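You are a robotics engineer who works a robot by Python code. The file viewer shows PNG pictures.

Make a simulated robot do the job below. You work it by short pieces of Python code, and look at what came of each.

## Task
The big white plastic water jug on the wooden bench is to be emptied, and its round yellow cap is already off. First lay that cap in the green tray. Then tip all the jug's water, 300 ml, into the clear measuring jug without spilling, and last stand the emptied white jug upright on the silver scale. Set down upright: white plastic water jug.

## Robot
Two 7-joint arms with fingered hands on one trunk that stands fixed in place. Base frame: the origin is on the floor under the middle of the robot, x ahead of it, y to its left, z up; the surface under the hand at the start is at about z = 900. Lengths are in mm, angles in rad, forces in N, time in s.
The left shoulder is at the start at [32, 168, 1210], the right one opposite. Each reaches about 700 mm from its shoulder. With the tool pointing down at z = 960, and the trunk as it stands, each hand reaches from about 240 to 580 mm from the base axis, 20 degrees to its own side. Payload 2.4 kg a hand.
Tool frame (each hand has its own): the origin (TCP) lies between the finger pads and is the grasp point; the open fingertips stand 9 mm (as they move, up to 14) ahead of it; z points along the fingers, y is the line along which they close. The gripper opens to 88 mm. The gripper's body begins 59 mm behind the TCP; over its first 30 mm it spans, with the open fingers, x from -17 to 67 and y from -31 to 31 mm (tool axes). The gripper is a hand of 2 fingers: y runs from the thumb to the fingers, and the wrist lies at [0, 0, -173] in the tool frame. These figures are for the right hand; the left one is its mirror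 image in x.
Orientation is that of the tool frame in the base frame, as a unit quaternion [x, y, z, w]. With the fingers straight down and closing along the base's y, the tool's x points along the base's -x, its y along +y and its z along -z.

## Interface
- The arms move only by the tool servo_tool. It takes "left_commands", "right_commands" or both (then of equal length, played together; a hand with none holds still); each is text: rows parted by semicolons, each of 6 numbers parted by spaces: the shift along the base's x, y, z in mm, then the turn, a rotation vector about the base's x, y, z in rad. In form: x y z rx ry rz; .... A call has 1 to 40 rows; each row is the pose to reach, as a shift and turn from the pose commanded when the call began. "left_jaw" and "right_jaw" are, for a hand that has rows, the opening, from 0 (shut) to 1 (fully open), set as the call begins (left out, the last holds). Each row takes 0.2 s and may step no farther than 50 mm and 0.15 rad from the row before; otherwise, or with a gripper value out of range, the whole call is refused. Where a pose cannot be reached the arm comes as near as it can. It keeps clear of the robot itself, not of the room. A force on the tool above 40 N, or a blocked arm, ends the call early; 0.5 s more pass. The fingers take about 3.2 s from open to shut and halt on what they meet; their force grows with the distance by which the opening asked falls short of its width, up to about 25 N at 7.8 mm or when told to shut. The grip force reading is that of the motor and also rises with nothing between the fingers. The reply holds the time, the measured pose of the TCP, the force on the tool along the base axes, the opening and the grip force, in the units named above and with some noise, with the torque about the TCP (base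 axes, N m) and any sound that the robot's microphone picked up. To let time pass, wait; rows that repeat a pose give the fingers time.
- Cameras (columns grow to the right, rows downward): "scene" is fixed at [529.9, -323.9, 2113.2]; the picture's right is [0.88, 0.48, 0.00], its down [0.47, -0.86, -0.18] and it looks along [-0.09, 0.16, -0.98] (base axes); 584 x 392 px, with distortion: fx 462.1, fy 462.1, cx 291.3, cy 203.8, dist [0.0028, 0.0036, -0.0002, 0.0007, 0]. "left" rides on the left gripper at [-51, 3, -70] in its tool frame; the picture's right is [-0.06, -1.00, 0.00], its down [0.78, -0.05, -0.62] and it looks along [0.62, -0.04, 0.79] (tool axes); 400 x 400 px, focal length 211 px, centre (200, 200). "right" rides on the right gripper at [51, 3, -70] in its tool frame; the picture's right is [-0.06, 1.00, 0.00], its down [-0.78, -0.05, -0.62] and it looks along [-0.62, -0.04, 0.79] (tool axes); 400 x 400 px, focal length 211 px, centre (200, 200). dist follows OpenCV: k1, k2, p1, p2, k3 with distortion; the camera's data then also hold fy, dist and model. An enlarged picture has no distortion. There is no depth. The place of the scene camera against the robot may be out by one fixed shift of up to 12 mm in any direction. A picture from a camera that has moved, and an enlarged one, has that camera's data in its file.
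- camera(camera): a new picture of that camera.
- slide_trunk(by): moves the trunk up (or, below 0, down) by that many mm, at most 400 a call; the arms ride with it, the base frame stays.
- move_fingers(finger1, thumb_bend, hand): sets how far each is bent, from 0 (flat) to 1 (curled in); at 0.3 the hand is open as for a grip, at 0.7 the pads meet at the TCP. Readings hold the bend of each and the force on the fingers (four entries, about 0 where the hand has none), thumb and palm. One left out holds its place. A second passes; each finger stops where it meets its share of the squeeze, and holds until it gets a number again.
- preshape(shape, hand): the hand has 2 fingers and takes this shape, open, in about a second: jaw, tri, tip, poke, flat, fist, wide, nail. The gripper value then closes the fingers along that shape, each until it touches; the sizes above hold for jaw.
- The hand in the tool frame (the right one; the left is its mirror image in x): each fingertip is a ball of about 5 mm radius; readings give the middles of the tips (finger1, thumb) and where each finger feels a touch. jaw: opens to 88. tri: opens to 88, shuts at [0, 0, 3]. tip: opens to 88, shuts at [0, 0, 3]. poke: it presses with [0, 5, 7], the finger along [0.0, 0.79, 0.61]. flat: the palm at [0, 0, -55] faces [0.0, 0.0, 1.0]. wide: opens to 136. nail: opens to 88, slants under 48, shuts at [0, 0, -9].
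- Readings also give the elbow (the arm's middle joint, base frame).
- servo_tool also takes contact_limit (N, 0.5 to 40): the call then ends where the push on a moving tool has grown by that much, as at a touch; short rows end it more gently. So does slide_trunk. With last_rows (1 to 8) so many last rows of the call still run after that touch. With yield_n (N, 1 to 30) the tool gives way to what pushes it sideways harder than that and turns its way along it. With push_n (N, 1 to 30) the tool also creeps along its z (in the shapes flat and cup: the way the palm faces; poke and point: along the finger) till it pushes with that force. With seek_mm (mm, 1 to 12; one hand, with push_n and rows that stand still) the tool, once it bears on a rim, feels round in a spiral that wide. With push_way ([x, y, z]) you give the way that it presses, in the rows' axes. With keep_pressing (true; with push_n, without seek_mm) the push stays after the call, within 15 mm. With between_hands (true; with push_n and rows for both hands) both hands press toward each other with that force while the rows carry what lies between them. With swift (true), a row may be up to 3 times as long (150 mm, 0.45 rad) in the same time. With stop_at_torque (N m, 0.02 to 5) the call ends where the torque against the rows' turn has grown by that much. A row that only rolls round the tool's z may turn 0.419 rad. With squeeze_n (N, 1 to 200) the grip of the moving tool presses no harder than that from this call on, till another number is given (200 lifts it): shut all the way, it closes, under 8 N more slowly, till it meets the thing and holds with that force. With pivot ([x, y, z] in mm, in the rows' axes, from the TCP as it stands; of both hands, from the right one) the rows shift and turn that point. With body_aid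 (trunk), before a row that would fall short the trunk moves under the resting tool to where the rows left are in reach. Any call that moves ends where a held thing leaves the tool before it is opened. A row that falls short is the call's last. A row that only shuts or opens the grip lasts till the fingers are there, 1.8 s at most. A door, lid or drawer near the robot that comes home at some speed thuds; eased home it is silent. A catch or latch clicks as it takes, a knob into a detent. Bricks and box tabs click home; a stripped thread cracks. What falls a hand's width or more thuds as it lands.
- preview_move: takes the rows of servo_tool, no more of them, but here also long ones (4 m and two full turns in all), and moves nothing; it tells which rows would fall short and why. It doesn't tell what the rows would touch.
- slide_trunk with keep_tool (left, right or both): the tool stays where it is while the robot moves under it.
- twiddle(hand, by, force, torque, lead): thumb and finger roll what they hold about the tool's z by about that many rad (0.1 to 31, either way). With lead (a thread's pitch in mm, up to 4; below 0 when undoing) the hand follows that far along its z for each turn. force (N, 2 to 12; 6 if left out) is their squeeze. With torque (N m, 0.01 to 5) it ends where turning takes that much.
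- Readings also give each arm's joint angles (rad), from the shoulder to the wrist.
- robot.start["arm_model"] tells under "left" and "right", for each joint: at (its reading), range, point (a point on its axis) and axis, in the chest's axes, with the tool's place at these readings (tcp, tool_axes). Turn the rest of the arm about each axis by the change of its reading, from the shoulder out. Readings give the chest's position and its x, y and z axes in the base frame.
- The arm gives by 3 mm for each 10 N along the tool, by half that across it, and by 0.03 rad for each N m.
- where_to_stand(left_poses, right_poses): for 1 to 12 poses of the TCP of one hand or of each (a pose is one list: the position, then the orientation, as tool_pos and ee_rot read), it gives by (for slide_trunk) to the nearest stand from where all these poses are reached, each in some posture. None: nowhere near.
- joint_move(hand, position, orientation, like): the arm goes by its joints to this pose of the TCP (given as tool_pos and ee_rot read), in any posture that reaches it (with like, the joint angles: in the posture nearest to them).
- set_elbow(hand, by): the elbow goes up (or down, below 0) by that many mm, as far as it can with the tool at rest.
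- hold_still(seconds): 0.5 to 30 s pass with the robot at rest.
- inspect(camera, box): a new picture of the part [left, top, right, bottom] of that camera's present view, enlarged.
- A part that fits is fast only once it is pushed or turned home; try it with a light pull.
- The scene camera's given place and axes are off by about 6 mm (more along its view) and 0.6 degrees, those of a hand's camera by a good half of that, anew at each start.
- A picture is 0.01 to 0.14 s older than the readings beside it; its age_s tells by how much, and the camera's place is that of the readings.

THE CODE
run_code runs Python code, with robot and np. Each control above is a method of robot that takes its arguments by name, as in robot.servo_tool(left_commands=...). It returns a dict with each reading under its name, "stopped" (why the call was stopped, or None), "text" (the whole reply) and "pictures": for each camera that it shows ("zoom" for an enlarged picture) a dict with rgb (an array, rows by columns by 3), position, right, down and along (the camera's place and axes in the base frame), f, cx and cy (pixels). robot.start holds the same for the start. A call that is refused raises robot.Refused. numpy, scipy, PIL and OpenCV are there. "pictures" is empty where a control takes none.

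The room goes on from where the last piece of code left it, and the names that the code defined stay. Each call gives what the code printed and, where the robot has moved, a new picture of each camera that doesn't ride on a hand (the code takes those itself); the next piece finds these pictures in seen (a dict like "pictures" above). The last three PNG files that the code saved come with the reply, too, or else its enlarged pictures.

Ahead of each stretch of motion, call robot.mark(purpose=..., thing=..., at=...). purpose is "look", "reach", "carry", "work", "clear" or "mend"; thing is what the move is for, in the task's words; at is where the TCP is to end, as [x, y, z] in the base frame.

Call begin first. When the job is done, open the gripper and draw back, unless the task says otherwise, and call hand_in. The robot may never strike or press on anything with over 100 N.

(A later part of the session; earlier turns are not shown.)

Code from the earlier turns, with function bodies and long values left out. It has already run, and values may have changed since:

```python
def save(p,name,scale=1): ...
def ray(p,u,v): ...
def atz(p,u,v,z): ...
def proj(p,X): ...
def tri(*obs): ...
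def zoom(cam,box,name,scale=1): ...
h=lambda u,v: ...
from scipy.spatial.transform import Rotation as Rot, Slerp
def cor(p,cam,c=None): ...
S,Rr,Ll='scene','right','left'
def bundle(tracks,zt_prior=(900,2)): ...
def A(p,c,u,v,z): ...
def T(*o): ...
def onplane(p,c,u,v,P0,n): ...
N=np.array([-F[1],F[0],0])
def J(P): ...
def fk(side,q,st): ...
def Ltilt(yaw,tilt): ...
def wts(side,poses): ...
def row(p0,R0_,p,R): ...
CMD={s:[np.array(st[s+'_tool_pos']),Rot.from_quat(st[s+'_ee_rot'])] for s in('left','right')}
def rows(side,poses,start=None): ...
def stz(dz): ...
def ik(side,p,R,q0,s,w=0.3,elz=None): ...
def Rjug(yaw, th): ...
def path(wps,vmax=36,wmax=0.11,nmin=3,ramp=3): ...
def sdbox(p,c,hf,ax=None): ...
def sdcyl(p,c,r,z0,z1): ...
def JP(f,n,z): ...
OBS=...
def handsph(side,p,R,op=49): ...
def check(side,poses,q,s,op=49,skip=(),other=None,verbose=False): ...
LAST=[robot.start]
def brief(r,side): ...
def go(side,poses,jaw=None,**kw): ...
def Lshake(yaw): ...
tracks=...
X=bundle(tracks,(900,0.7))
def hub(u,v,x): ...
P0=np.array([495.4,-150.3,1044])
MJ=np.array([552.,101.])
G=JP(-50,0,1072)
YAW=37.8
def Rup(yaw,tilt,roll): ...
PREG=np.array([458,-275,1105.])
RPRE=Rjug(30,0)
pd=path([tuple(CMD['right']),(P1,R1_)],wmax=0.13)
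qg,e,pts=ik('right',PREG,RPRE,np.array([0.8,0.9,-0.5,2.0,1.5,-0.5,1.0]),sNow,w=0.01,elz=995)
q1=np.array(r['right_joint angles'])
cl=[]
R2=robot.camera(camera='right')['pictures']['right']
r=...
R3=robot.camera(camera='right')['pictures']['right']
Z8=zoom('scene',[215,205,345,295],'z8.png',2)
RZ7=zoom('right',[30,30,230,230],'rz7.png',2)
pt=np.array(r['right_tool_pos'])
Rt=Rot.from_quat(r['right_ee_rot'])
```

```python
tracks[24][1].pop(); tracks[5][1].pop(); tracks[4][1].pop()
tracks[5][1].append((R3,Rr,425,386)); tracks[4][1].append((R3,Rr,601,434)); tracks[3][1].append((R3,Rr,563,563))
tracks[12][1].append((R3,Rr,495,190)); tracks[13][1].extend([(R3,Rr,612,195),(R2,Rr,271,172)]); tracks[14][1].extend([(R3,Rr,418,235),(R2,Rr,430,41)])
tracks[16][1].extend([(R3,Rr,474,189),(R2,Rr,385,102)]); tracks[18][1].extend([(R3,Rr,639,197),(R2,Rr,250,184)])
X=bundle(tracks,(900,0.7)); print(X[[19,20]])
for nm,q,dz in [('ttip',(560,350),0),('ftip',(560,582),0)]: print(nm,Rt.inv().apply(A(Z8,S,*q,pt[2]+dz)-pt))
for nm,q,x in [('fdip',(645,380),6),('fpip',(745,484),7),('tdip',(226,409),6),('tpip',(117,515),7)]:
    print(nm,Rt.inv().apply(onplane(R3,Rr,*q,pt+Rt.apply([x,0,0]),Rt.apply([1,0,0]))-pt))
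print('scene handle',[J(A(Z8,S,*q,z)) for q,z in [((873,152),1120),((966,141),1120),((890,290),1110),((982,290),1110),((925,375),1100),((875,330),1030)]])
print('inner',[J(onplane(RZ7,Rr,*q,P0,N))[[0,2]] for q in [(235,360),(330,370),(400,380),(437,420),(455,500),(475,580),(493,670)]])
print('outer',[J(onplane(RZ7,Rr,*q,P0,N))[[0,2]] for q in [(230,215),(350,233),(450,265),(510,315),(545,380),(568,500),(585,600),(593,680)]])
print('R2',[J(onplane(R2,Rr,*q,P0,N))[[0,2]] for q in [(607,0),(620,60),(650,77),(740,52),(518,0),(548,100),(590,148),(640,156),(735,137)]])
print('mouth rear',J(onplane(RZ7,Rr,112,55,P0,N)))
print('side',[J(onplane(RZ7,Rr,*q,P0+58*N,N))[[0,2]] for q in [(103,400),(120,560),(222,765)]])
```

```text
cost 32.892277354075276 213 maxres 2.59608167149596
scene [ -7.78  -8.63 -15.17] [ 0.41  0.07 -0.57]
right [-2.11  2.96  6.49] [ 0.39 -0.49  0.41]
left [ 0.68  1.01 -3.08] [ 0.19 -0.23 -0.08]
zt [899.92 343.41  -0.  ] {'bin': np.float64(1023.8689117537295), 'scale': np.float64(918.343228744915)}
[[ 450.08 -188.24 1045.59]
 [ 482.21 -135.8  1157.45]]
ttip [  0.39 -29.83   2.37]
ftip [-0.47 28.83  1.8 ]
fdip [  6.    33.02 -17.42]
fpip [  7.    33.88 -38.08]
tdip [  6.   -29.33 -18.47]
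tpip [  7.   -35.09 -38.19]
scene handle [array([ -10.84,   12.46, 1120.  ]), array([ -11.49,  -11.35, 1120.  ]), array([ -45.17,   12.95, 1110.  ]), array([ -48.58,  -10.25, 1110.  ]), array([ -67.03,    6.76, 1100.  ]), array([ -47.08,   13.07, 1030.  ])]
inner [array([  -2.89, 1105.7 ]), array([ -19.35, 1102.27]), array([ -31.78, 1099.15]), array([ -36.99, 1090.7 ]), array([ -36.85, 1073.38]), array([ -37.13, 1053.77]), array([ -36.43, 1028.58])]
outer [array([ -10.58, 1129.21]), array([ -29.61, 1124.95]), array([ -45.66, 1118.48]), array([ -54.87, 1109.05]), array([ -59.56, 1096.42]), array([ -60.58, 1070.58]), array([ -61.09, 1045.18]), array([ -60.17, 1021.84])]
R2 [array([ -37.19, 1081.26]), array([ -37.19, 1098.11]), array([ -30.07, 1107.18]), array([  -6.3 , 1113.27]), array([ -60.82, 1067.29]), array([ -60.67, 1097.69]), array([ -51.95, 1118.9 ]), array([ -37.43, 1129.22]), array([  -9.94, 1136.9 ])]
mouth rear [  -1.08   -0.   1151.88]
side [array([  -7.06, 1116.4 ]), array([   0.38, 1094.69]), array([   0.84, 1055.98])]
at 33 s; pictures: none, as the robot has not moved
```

```python
RG=Rjug(YAW,0); GZ=1072
GD=JP(-54.3,-42,GZ)
pe=path([tuple(CMD['right']),(JP(-53,40,GZ+2),RG),(JP(-53.5,0,GZ),RG),(JP(-54.3,-32,GZ),RG)],vmax=16,ramp=2)
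print(len(pe),GD); check('right',pe,r['right_joint angles'],r,op=33)
print(robot.preview_move(right_commands=rows('right',pe+[(GD,RG)]))['text'])
def pourpose(th,lipz,back,yaw,lipT):
    R=Rjug(yaw,th); D=np.array([-np.sin(np.radians(yaw)),np.cos(np.radians(yaw)),0])
    return np.r_[MJ,lipz]-back*D-R.apply(lipT),R
lipT=RG.inv().apply(JP(41,1,1156.5)-GD); print(lipT)
for yw in (37.8,30,20):
    seq=[(GD,RG),(GD+[0,0,60],Rjug(YAW,10))]+[pourpose(th,lz,bk,yw,lipT) for th,lz,bk in [(60,1175,30),(90,1135,20),(120,1100,15),(150,1075,15),(170,1070,15)]]
    seq+=[pourpose(120,1130,80,yw,lipT),(np.array([560,-250,1220]),Rjug(10,50)),(np.array([540,-545,1120]),Rjug(-10,0)),(np.array([540,-545,1090]),Rjug(-10,0))]
    print(yw,robot.preview_move(right_commands=rows('right',seq))['text'])
print([s[0] for s in seq])
```

```text
12 [ 561.78 -167.79 1072.  ]
0 [ 459.41 -271.13 1102.18] [ 2.66  1.55 -2.57  1.98  0.15  0.12  3.  ] 1.8 [  72.65 -436.01 1102.47]
{'jug': (8.8, 7, 5), 'mj': (182.0, 11, 1), 'table': (135.4, 8, 12), 'scale': (118.6, 6, 12), 'bins': (177.0, 11, 0), 'sponges': (477.0, 11, 1), 'traywall': (352.4, 11, 1)}
every row is in reach
right fingertips at the last pose, as now bent (base frame): [[583.0, -189.0, 1072.0], [547.0, -142.0, 1071.0]]
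[ 84.5  -95.51 -42.53]
37.8 every row is in reach
right fingertips at the last pose, as now bent (base frame): [[539.0, -574.0, 1090.0], [549.0, -516.0, 1089.0]]
30 every row is in reach
right fingertips at the last pose, as now bent (base frame): [[539.0, -574.0, 1090.0], [549.0, -516.0, 1089.0]]
20 every row is in reach
right fingertips at the last pose, as now bent (base frame): [[539.0, -574.0, 1090.0], [549.0, -516.0, 1089.0]]
[array([ 561.78, -167.79, 1072.  ]), array([ 561.78, -167.79, 1132.  ]), array([ 643.58,  -26.29, 1215.47]), array([ 627.7 ,   17.35, 1230.51]), array([ 605.79,   77.56, 1224.97]), array([ 583.25,  139.48, 1195.94]), array([ 569.94,  176.05, 1169.8 ]), array([ 628.02,   16.48, 1254.97]), array([ 560, -250, 1220]), array([ 540, -545, 1120]), array([ 540, -545, 1090])]
at 33 s; pictures: scene
```

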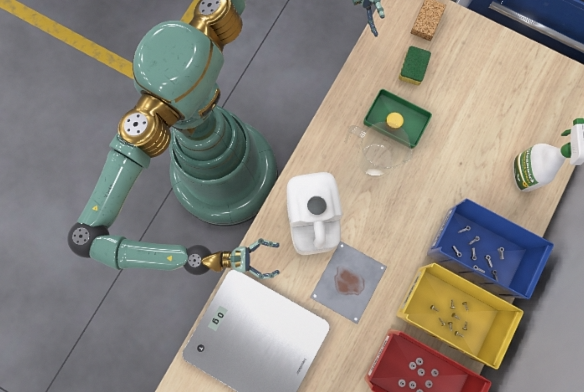

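```python
pe=path([tuple(CMD['right']),(JP(-55,50,GZ+5),Rjug(YAW-1,0)),(JP(-53.5,15,GZ),RG)],vmax=18,ramp=2)
r=go('right',pe)
R4=robot.camera(camera='right')['pictures']['right']; save(R4,'r4.png',2)
Z9=zoom('scene',[245,195,365,275],'z9.png',2)
```

```text
stop None t 34.9 chest [27.1, 1.2, 1100.0]
{'tool_pos': [515.6, -202.9, 1071.0], 'ee_rot': [0.66, 0.23, 0.678, -0.228], 'contact_force': [0.1, -0.4, -0.6], 'torque': [0.02, 0.0, 0.0], 'gripper_width': 48.0, 'grasp_force': 0.1, 'shape': 'jaw', 'bend': [0.48, 0.48], 'finger forces': [0.1, 0.1, 0.0, 0.0, 0.0, 0.1], 'fingertips': [[-0.2, 29.1, 3.4], [0.1, -29.6, 3.3]], 'joint angles': [1.555, 1.265, -1.539, 1.824, 0.688, 0.133, 2.388], 'elbow': [147.7, -418.0, 1087.4]}
right joints allow a turn about the tool's z of [1.047, -6.283]
err [-0.48 -1.03 -1.  ] [ 0.32 -1.43 -0.01]
at 35 s; pictures: scene, r4.png, z9.png
```

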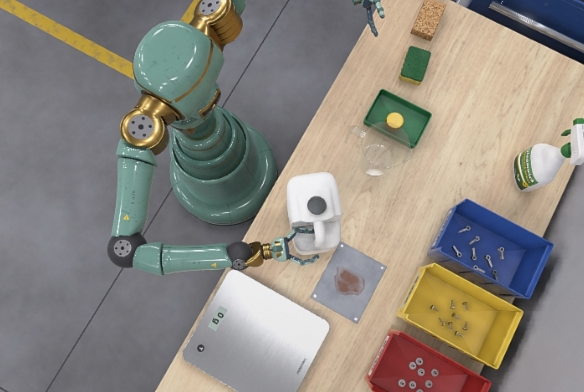

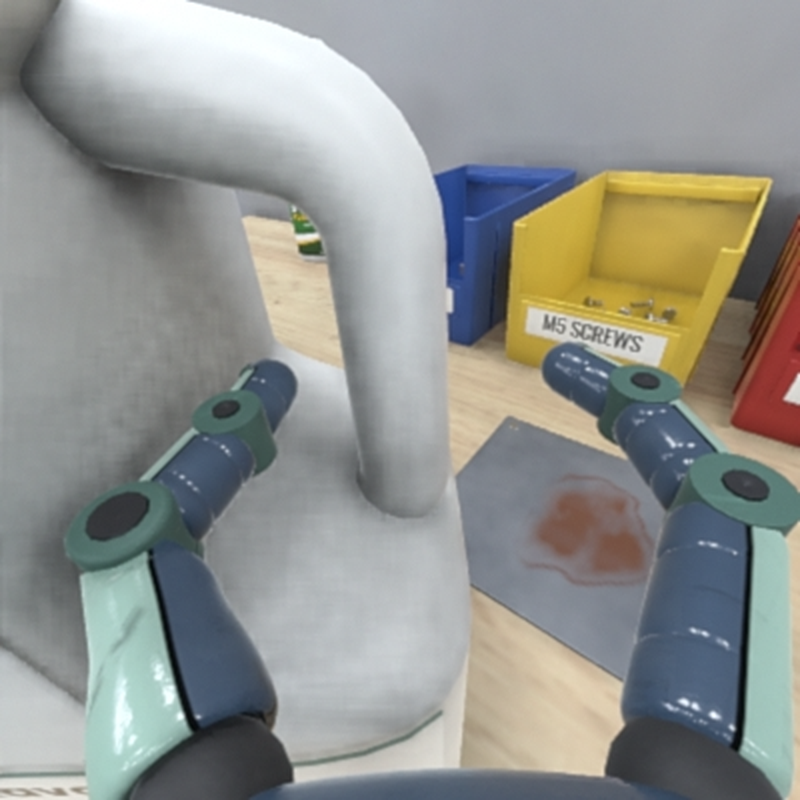

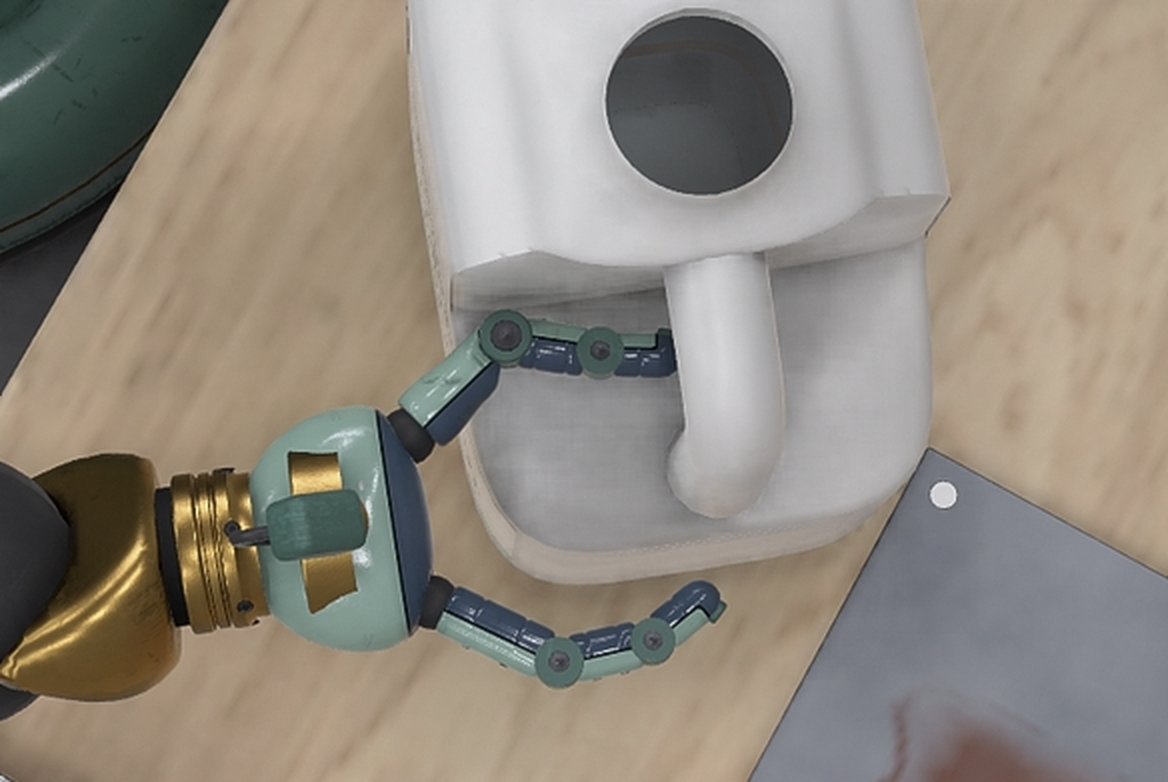

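```python
GD=JP(-53.5,-41.5,GZ)
r=go('right',path([tuple(CMD['right']),(GD,RG)],vmax=6,ramp=1),contact_limit=3)
Z10=zoom('scene',[255,195,375,275],'z10.png',2)
if r['stopped'] is None:
    r=robot.move_fingers(finger1=1.0,hand='right'); LAST[0]=r; brief(r,'right')
    Z11=zoom('scene',[255,195,375,275],'z11.png',2)
R5=robot.camera(camera='right')['pictures']['right']; save(R5,'r5.png',2)
```

```text
stop None t 38.4 chest [27.6, 1.5, 1100.2]
{'tool_pos': [561.1, -167.5, 1071.2], 'ee_rot': [0.661, 0.229, 0.678, -0.227], 'contact_force': [0.5, -0.3, -0.2], 'torque': [0.01, 0.03, -0.03], 'gripper_width': 48.0, 'grasp_force': 0.1, 'shape': 'jaw', 'bend': [0.48, 0.48], 'finger forces': [0.1, 0.1, 0.0, 0.0, 0.0, 0.0], 'fingertips': [[-0.2, 29.1, 3.4], [0.1, -29.6, 3.3]], 'joint angles': [1.545, 1.066, -1.506, 1.658, 0.7, 0.091, 2.365], 'elbow': [197.9, -389.7, 1081.0]}
right joints allow a turn about the tool's z of [1.047, -6.283]
err [ 0.2  -0.04 -0.8 ] [ 0.29 -1.36 -0.19]
stop None t 39.6 chest [27.8, 1.8, 1100.2]
{'tool_pos': [561.3, -167.0, 1071.3], 'ee_rot': [0.661, 0.229, 0.678, -0.227], 'contact_force': [0.4, 1.8, 0.5], 'mean force': [-0.06, 0.09, 0.01], 'torque': [-0.01, -0.01, -0.04], 'gripper_width': 19.8, 'grasp_force': 0.6, 'shape': 'fingers', 'bend': [0.99, 0.43], 'finger forces': [0.8, 0.1, 0.0, 0.1, 0.0, 0.1], 'fingertips': [[0.0, -14.3, -27.5], [0.1, -29.6, 3.3]], 'touch': [[0.0, -12.5, -32.1], None], 'joint angles': [1.543, 1.065, -1.504, 1.658, 0.7, 0.089, 2.365], 'elbow': [201.6, -390.5, 1081.8]}
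at 40 s; pictures: scene, z10.png, z11.png, r5.png
```

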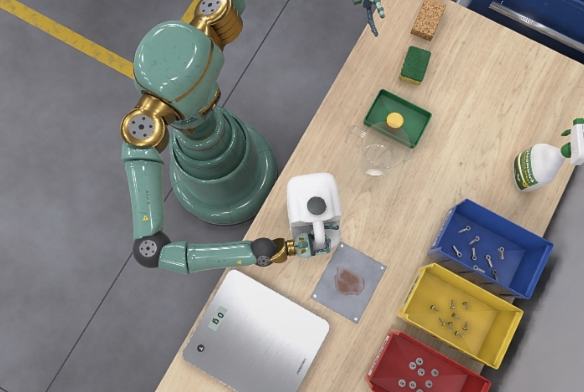

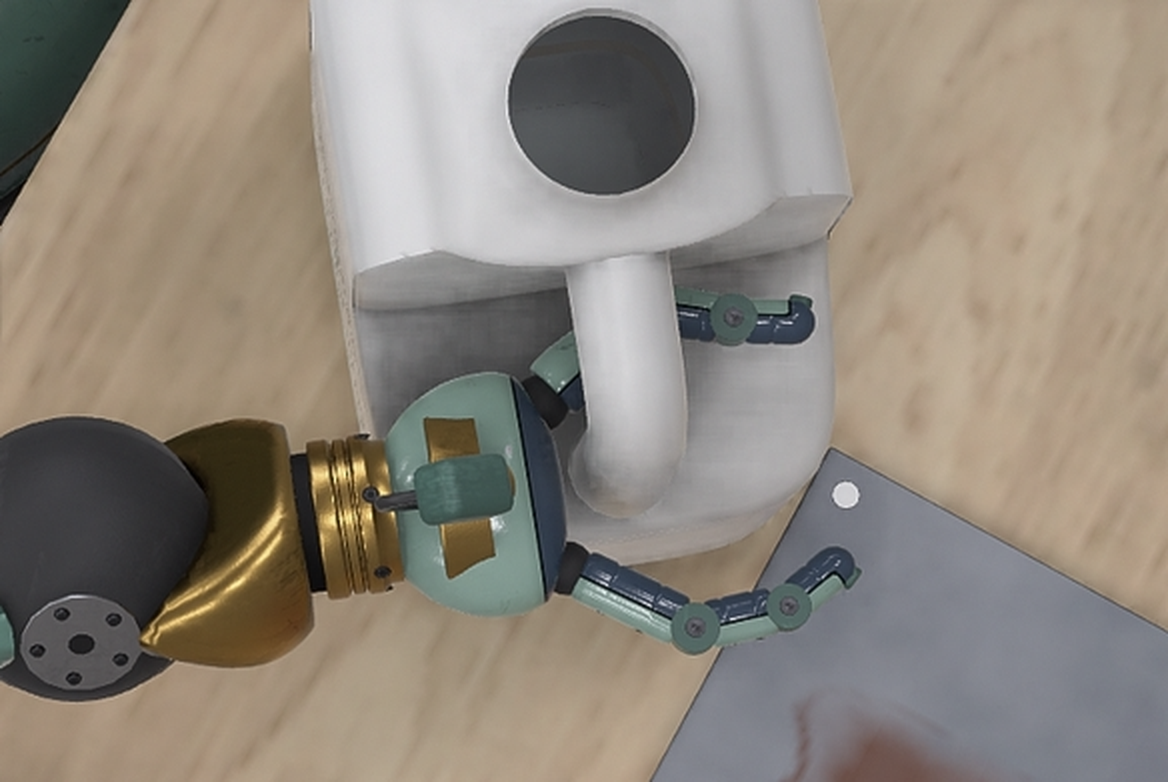

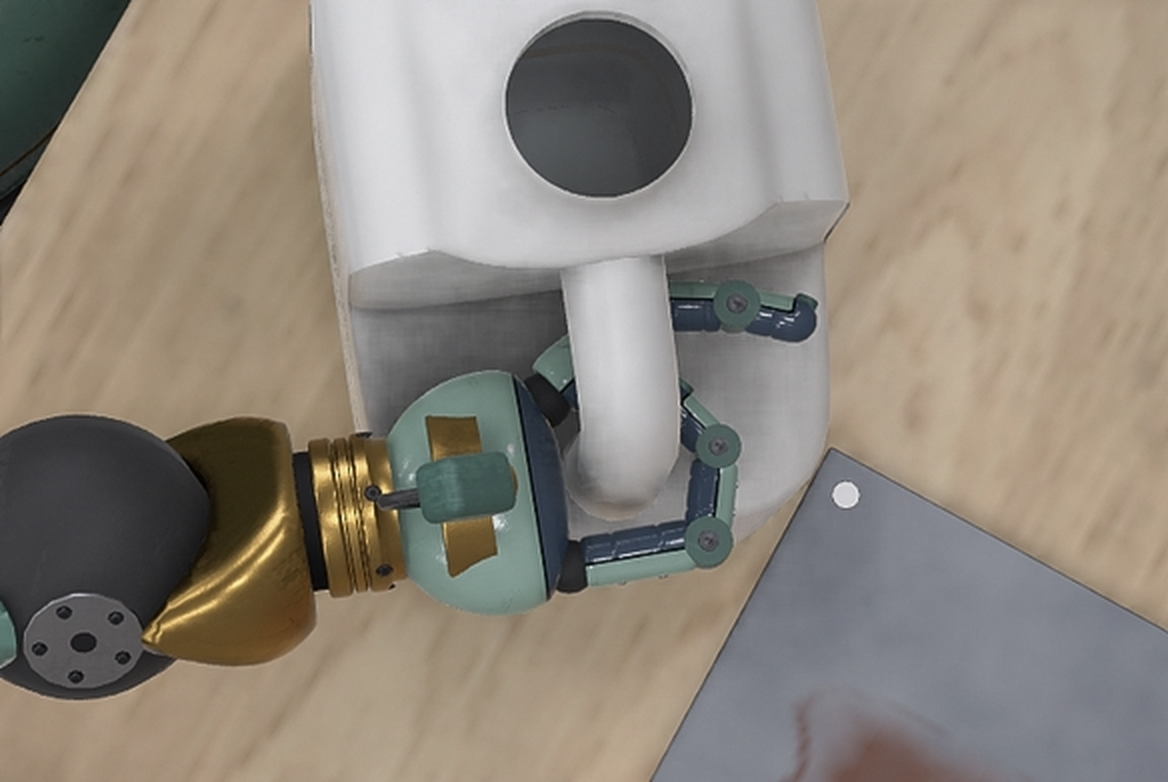

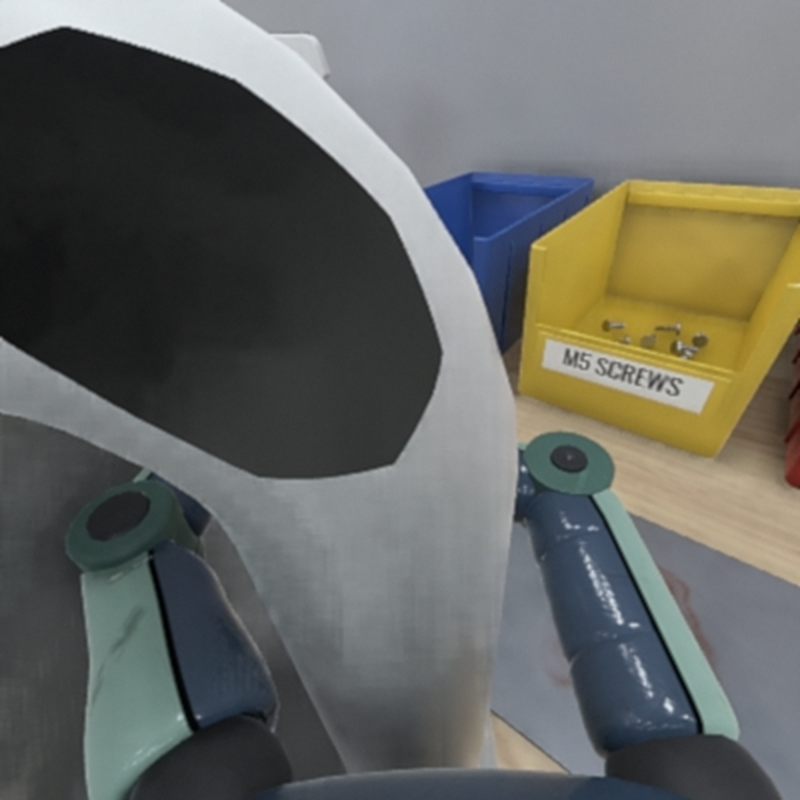

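```python
r=robot.move_fingers(finger1=1.0,thumb_bend=1.0,hand='right'); LAST[0]=r; brief(r,'right')
import time; time.sleep(1.0)
Z12=zoom('scene',[275,205,365,265],'z12.png',2)
c=robot.camera(camera='right'); R6=c['pictures']['right']; save(R6,'r6.png',2); print(c.keys())
```

```text
stop None t 40.7 chest [27.5, 1.8, 1100.2]
{'tool_pos': [561.1, -167.1, 1071.3], 'ee_rot': [0.661, 0.229, 0.678, -0.227], 'contact_force': [-1.2, 1.2, -0.8], 'mean force': [0.17, 0.73, -0.03], 'torque': [0.01, -0.01, -0.08], 'gripper_width': 12.9, 'grasp_force': 0.2, 'shape': 'fingers', 'bend': [0.98, 0.92], 'finger forces': [0.0, 0.0, 0.1, 0.0, 0.0, 0.0], 'fingertips': [[-0.1, -9.5, -29.3], [0.5, 12.7, -10.8]], 'joint angles': [1.541, 1.065, -1.501, 1.66, 0.7, 0.087, 2.363], 'elbow': [197.3, -391.5, 1079.5]}
dict_keys(['stopped', 'text', 'taken', 'pictures'])
at 41 s; pictures: scene, z12.png, r6.png
```

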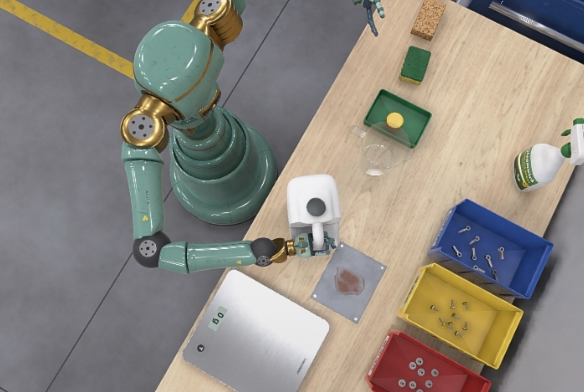

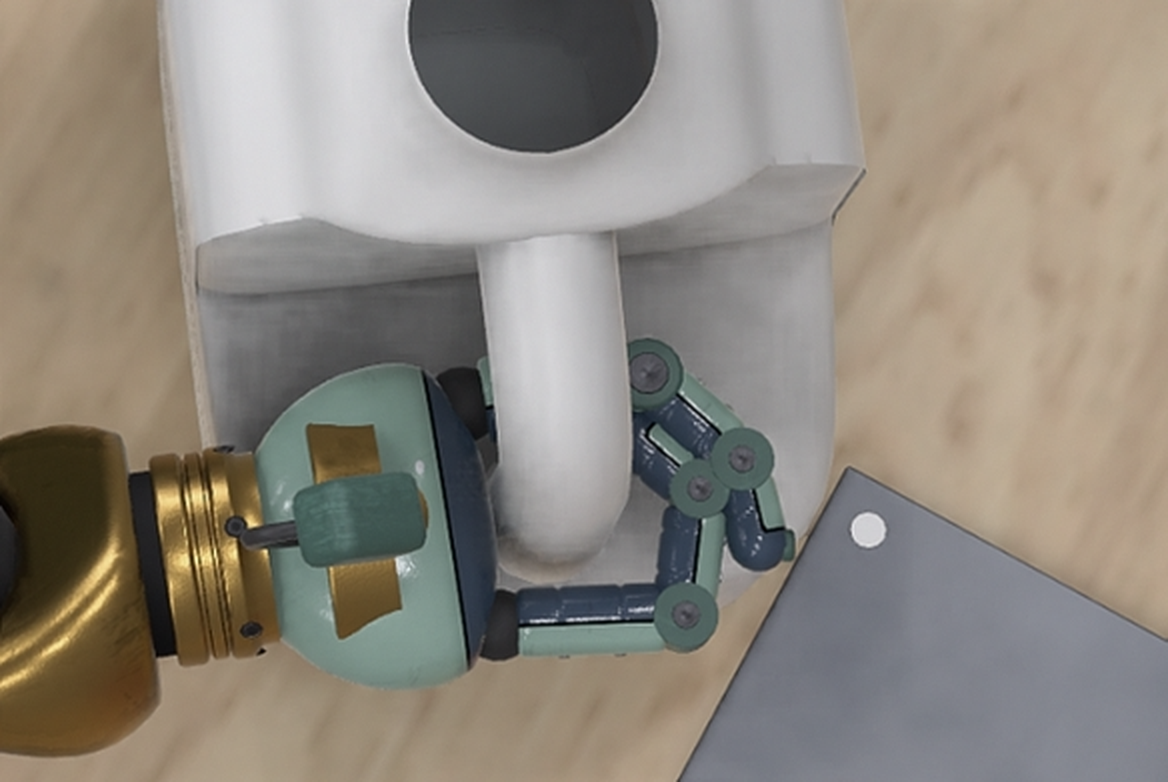

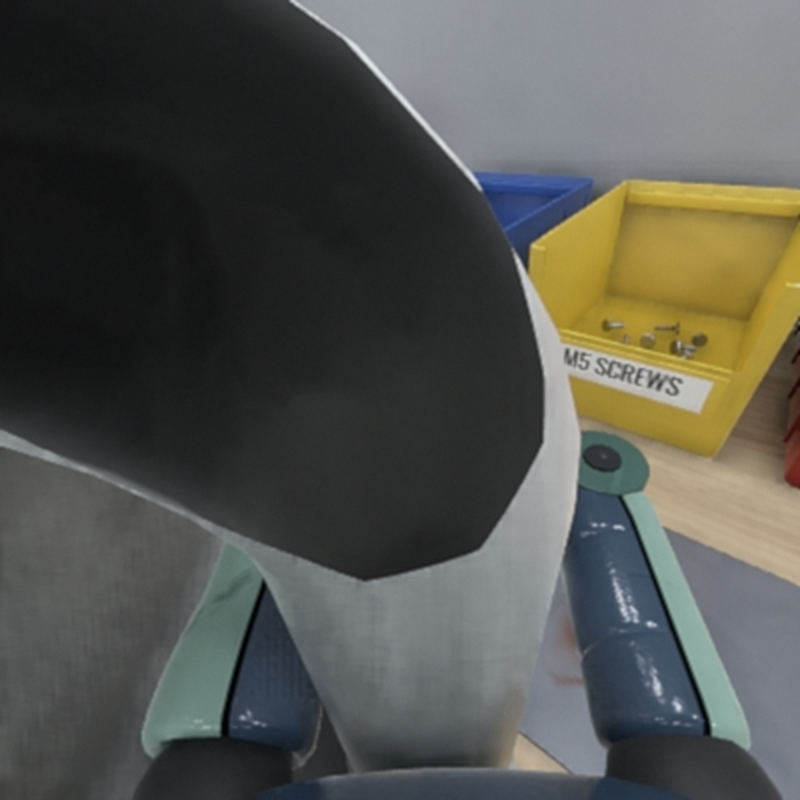

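```python
robot.mark(purpose='mend',thing='white plastic water jug',at=[float(x) for x in JP(-50,4,1060)])
r=robot.move_fingers(finger1=0.48,thumb_bend=0.45,hand='right'); LAST[0]=r; brief(r,'right')
Z13=zoom('scene',[275,168,355,260],'z13.png',2)
R7=robot.camera(camera='right')['pictures']['right']; save(R7,'r7.png',2)
```

```text
stop None t 42.0 chest [27.9, 1.3, 1100.1]
{'tool_pos': [561.5, -167.6, 1071.3], 'ee_rot': [0.661, 0.23, 0.677, -0.227], 'contact_force': [1.2, -1.0, -0.3], 'mean force': [0.24, 0.08, -0.03], 'torque': [-0.03, 0.0, 0.03], 'gripper_width': 43.0, 'grasp_force': 0.1, 'shape': 'fingers', 'bend': [0.49, 0.42], 'finger forces': [0.1, 0.0, 0.0, 0.1, 1.3, 0.0], 'fingertips': [[0.6, 29.2, 3.0], [0.0, -29.1, 1.0]], 'touch': [None, [0.4, -48.3, -34.3]], 'joint angles': [1.546, 1.065, -1.51, 1.656, 0.7, 0.093, 2.367], 'elbow': [198.4, -392.9, 1081.6]}
at 42 s; pictures: scene, z13.png, r7.png
```

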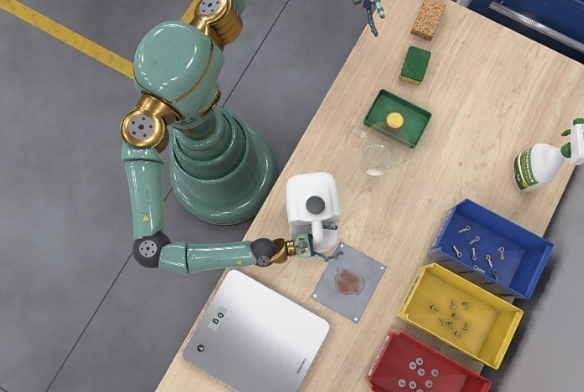

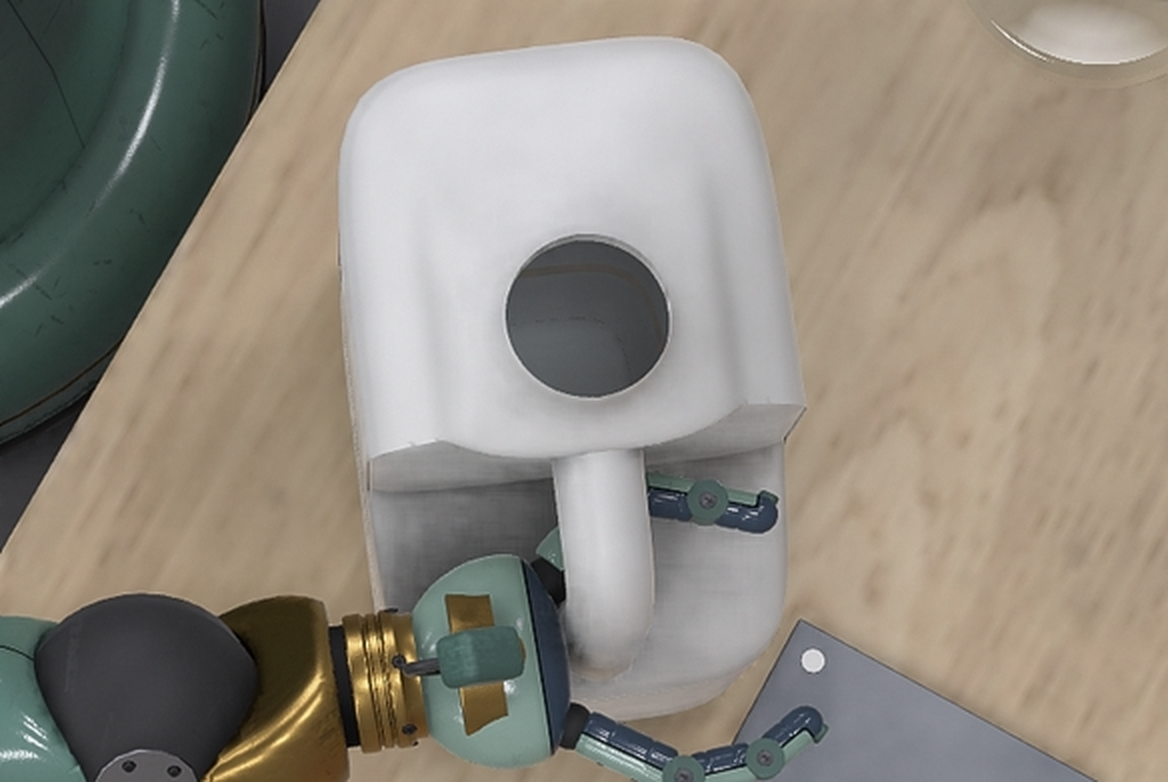

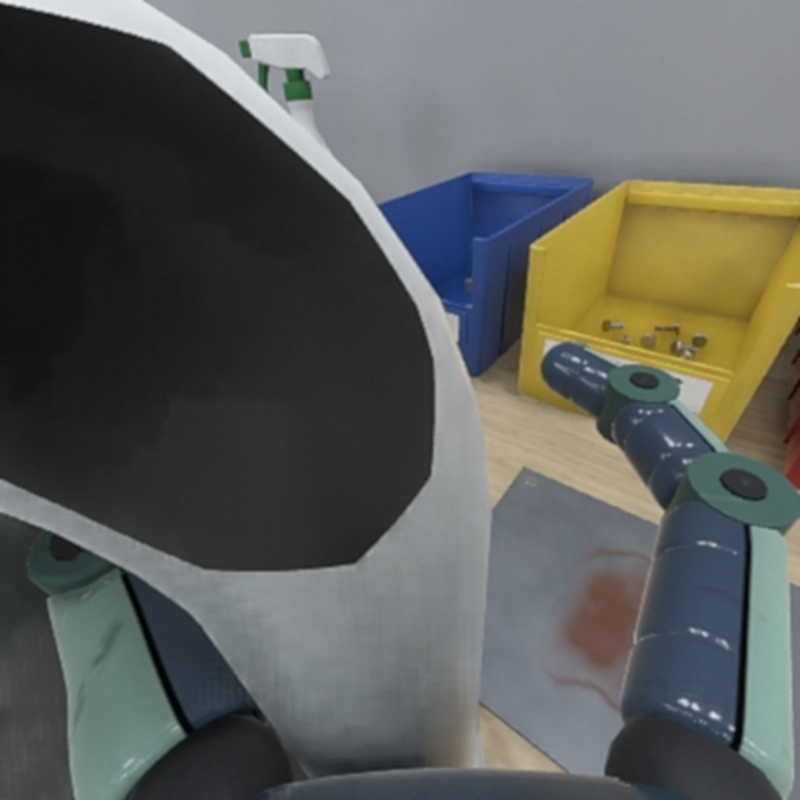

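```python
YAW=36.3; RG=Rjug(YAW,0)
GP=JP(-55,6.0,1061)
r=go('right',path([tuple(CMD['right']),(JP(-55.5,-25,1070),RG),(GP,RG)],vmax=12,ramp=1),jaw=0.5)
Z14=zoom('scene',[275,168,355,260],'z14.png',2)
R8=robot.camera(camera='right')['pictures']['right']; save(R8,'r8.png',2)
```

```text
stop None t 43.9 chest [27.4, 1.4, 1100.2]
{'tool_pos': [524.7, -198.9, 1060.4], 'ee_rot': [0.663, 0.225, 0.68, -0.219], 'contact_force': [-0.7, 0.5, 0.1], 'torque': [-0.01, -0.01, 0.01], 'gripper_width': 43.7, 'grasp_force': 0.1, 'shape': 'jaw', 'bend': [0.5, 0.5], 'finger forces': [0.0, 0.0, 0.0, 0.0, 0.0, 0.0], 'fingertips': [[-0.2, 26.9, 3.3], [-0.3, -27.7, 3.0]], 'joint angles': [1.408, 1.23, -1.396, 1.805, 0.719, 0.098, 2.304], 'elbow': [157.4, -412.2, 1073.8]}
right joints allow a turn about the tool's z of [1.222, -6.283]
err [ 0.57 -1.32 -0.6 ] [-0.03 -1.46  0.29]
at 44 s; pictures: scene, z14.png, r8.png
```

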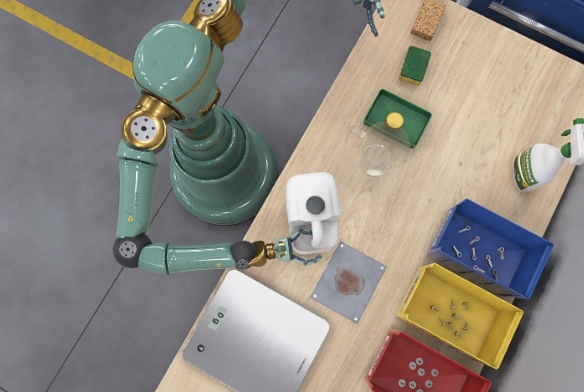

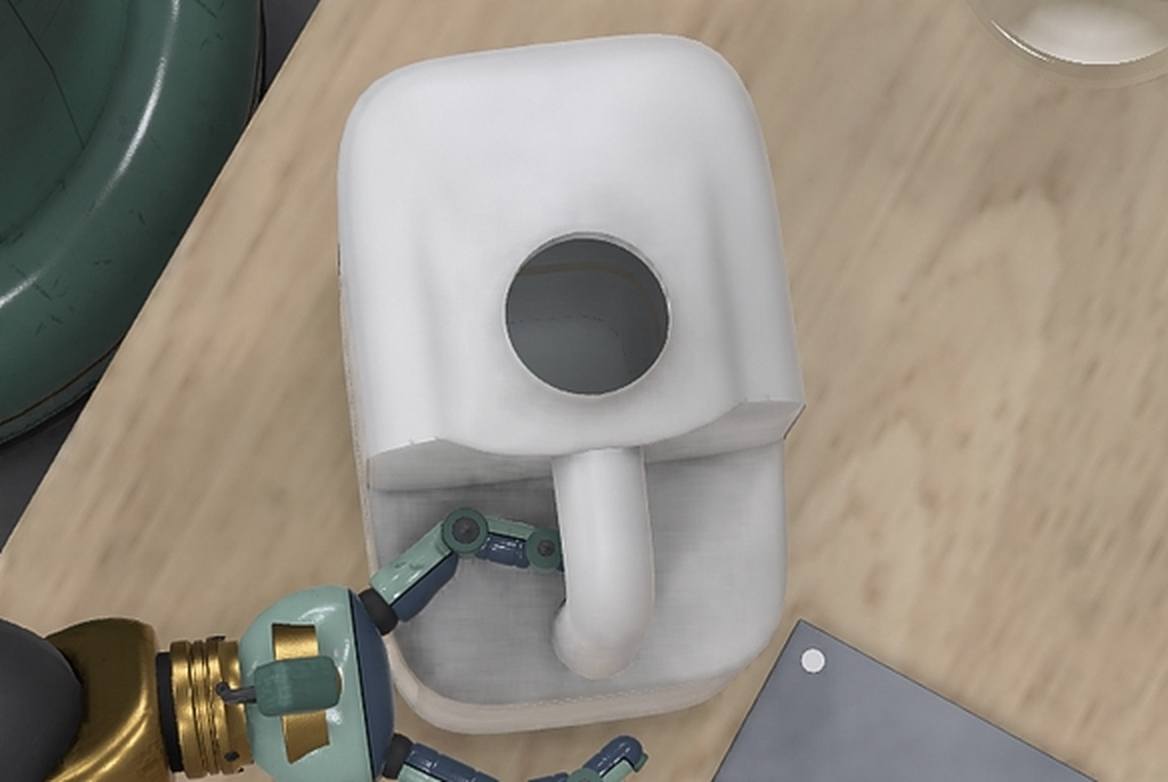

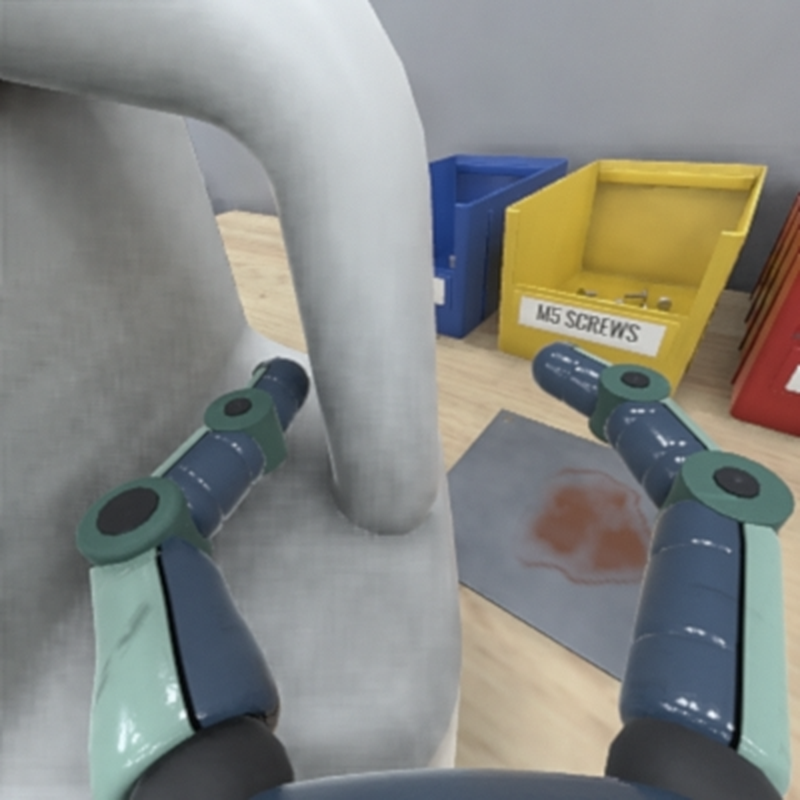

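```python
def toolf(r,P): return Rot.from_quat(r['right_ee_rot']).inv().apply(P-np.array(r['right_tool_pos']))
for nm,q,z in [('ftip',(622,755),1060),('tdip',(545,548),1066),('tpip',(465,531),1067),('hL',(552,457),1120),('hR',(641,447),1120),('h2L',(565,580),1110),('h2R',(655,572),1110),('base',(553,635),1030),('end',(609,679),1098),('mouth',(587,313.5),1157),('nL',(370,489),1045),('nR',(784,438),1045)]:
    P=A(Z14,S,*q,z); print(nm,toolf(r,P),J(P))
```

```text
ftip [-0.83 27.02  0.61] [ -83.43    6.17 1060.  ]
tdip [  6.33 -30.75 -12.55] [ -25.34   18.53 1066.  ]
tpip [  7.87 -38.04 -33.53] [ -17.7    39.41 1067.  ]
hL [ 60.54 -46.73  -9.67] [  -8.56   16.47 1120.  ]
hR [ 60.07 -46.34  13.59] [  -9.33   -6.79 1120.  ]
h2L [ 50.07 -15.82 -10.33] [ -39.62   17.42 1110.  ]
h2R [ 49.58 -14.86  13.21] [ -40.96   -6.11 1110.  ]
base [-29.99 -11.06 -12.25] [ -45.62   17.82 1030.  ]
end [37.5   9.99 -1.97] [ -65.75    9.23 1098.  ]
mouth [ 97.77 -75.86   2.41] [  20.97    4.66 1157.  ]
nL [-13.36 -56.25 -57.7 ] [   0.56   62.86 1045.  ]
nR [-15.72 -55.56  58.66] [  -2.04  -53.5  1045.  ]
at 44 s; pictures: none, as the robot has not moved
```

```python
GP=CMD['right'][0]+RG.apply([0,-6.0,1.5])
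robot.mark(purpose='reach',thing='white plastic water jug',at=[float(x) for x in GP])
r=go('right',[((GP+CMD['right'][0])/2,RG)]+[(GP,RG)]*8,jaw=0.0)
Z15=zoom('scene',[275,190,355,270],'z15.png',2)
R9=robot.camera(camera='right')['pictures']['right']; save(R9,'r9.png',2)
```

```text
stop stopped in row 9 (right hand): the held thing left the tool; the commanded pose is now the measured one t 46.2 chest [27.4, 1.4, 1100.2]
{'tool_pos': [522.7, -193.5, 1060.6], 'ee_rot': [0.664, 0.224, 0.68, -0.217], 'contact_force': [0.2, -0.2, -0.3], 'mean force': [0.11, 0.29, -0.05], 'torque': [-0.01, -0.01, 0.01], 'gripper_width': 9.1, 'grasp_force': 0.0, 'shape': 'jaw', 'bend': [0.77, 0.65], 'finger forces': [0.1, 0.0, 0.1, 0.0, 0.1, 0.0], 'fingertips': [[0.1, -1.6, -2.3], [0.6, -7.2, -0.5]], 'joint angles': [1.367, 1.223, -1.344, 1.822, 0.731, 0.07, 2.279], 'elbow': [158.0, -412.8, 1068.9]}
right joints allow a turn about the tool's z of [1.222, -6.283]
stopped in row 9 (right hand) the held thing left the tool; the commanded pose is now the measured one
err [ 0.91 -1.64 -0.4 ] [-0.14 -1.41  0.03]
at 46 s; pictures: scene, z15.png, r9.png
```

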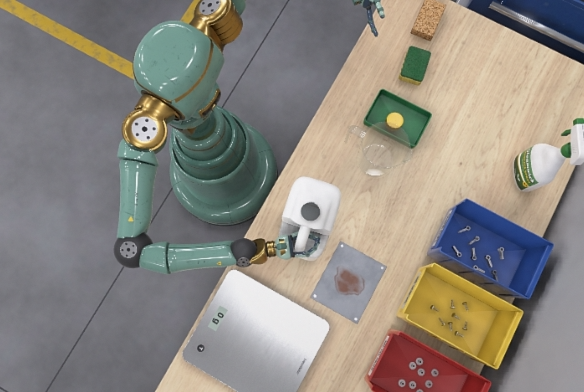

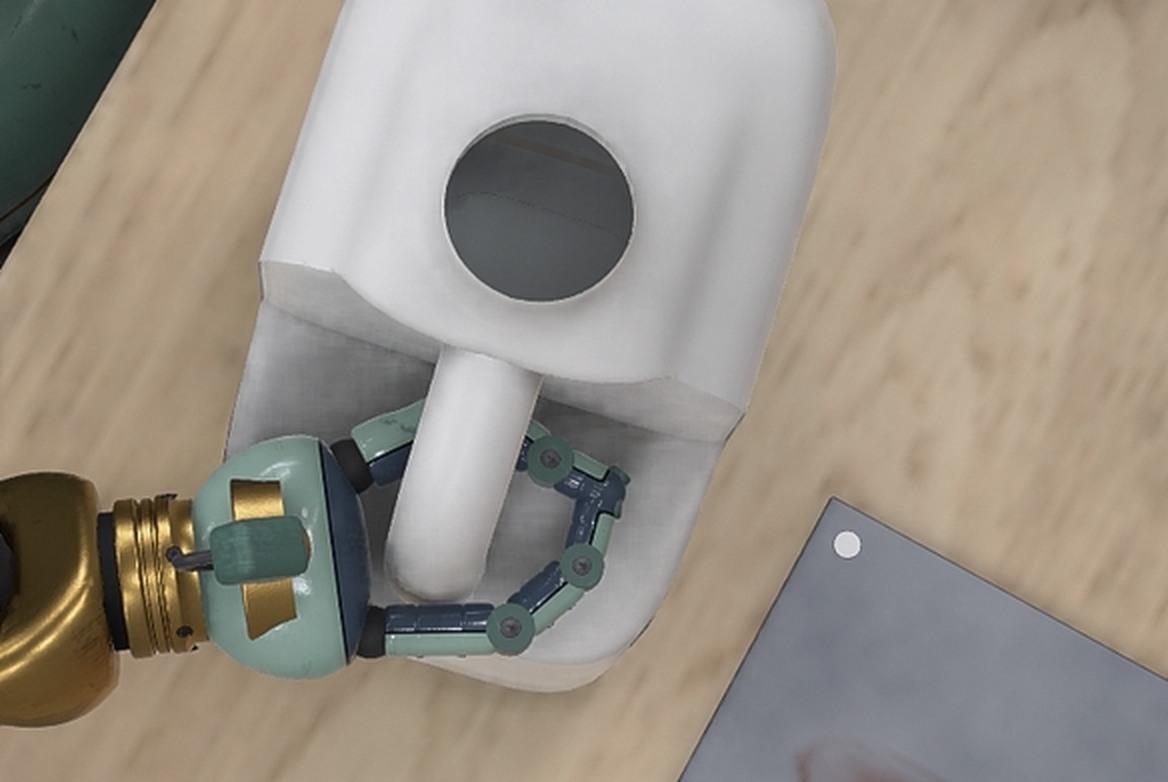

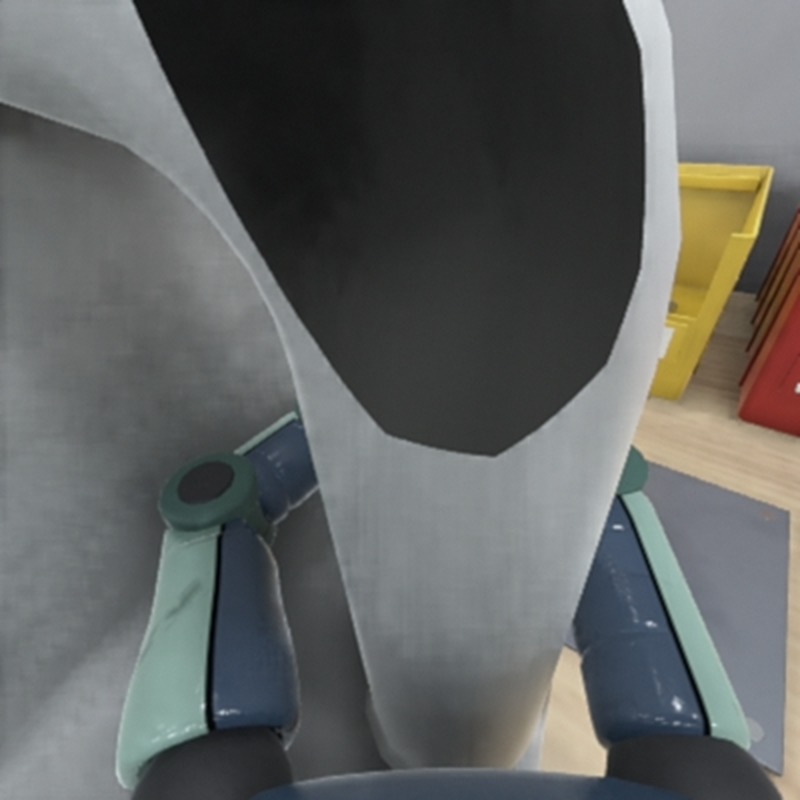

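```python
Z16=zoom('scene',[270,170,350,266],'z16.png',2)
LZ4=zoom('left',[90,140,230,280],'lz4.png',2)
a=A(Z15,S,263,300,1045);b=A(Z15,S,726,442,1045);m=A(Z15,S,540,208,1157.3)
print(a,b,np.linalg.norm(a-b),np.degrees(np.arctan2(*(b-a)[[1,0]])),(a+b)/2,m)
```

```text
[ 423.72 -186.96 1045.  ] [ 538.18 -162.74 1045.  ] 117.00075499365353 11.943479883439178 [ 480.95 -174.85 1045.  ] [ 476.57 -153.84 1157.3 ]
at 46 s; pictures: z16.png, lz4.png
```

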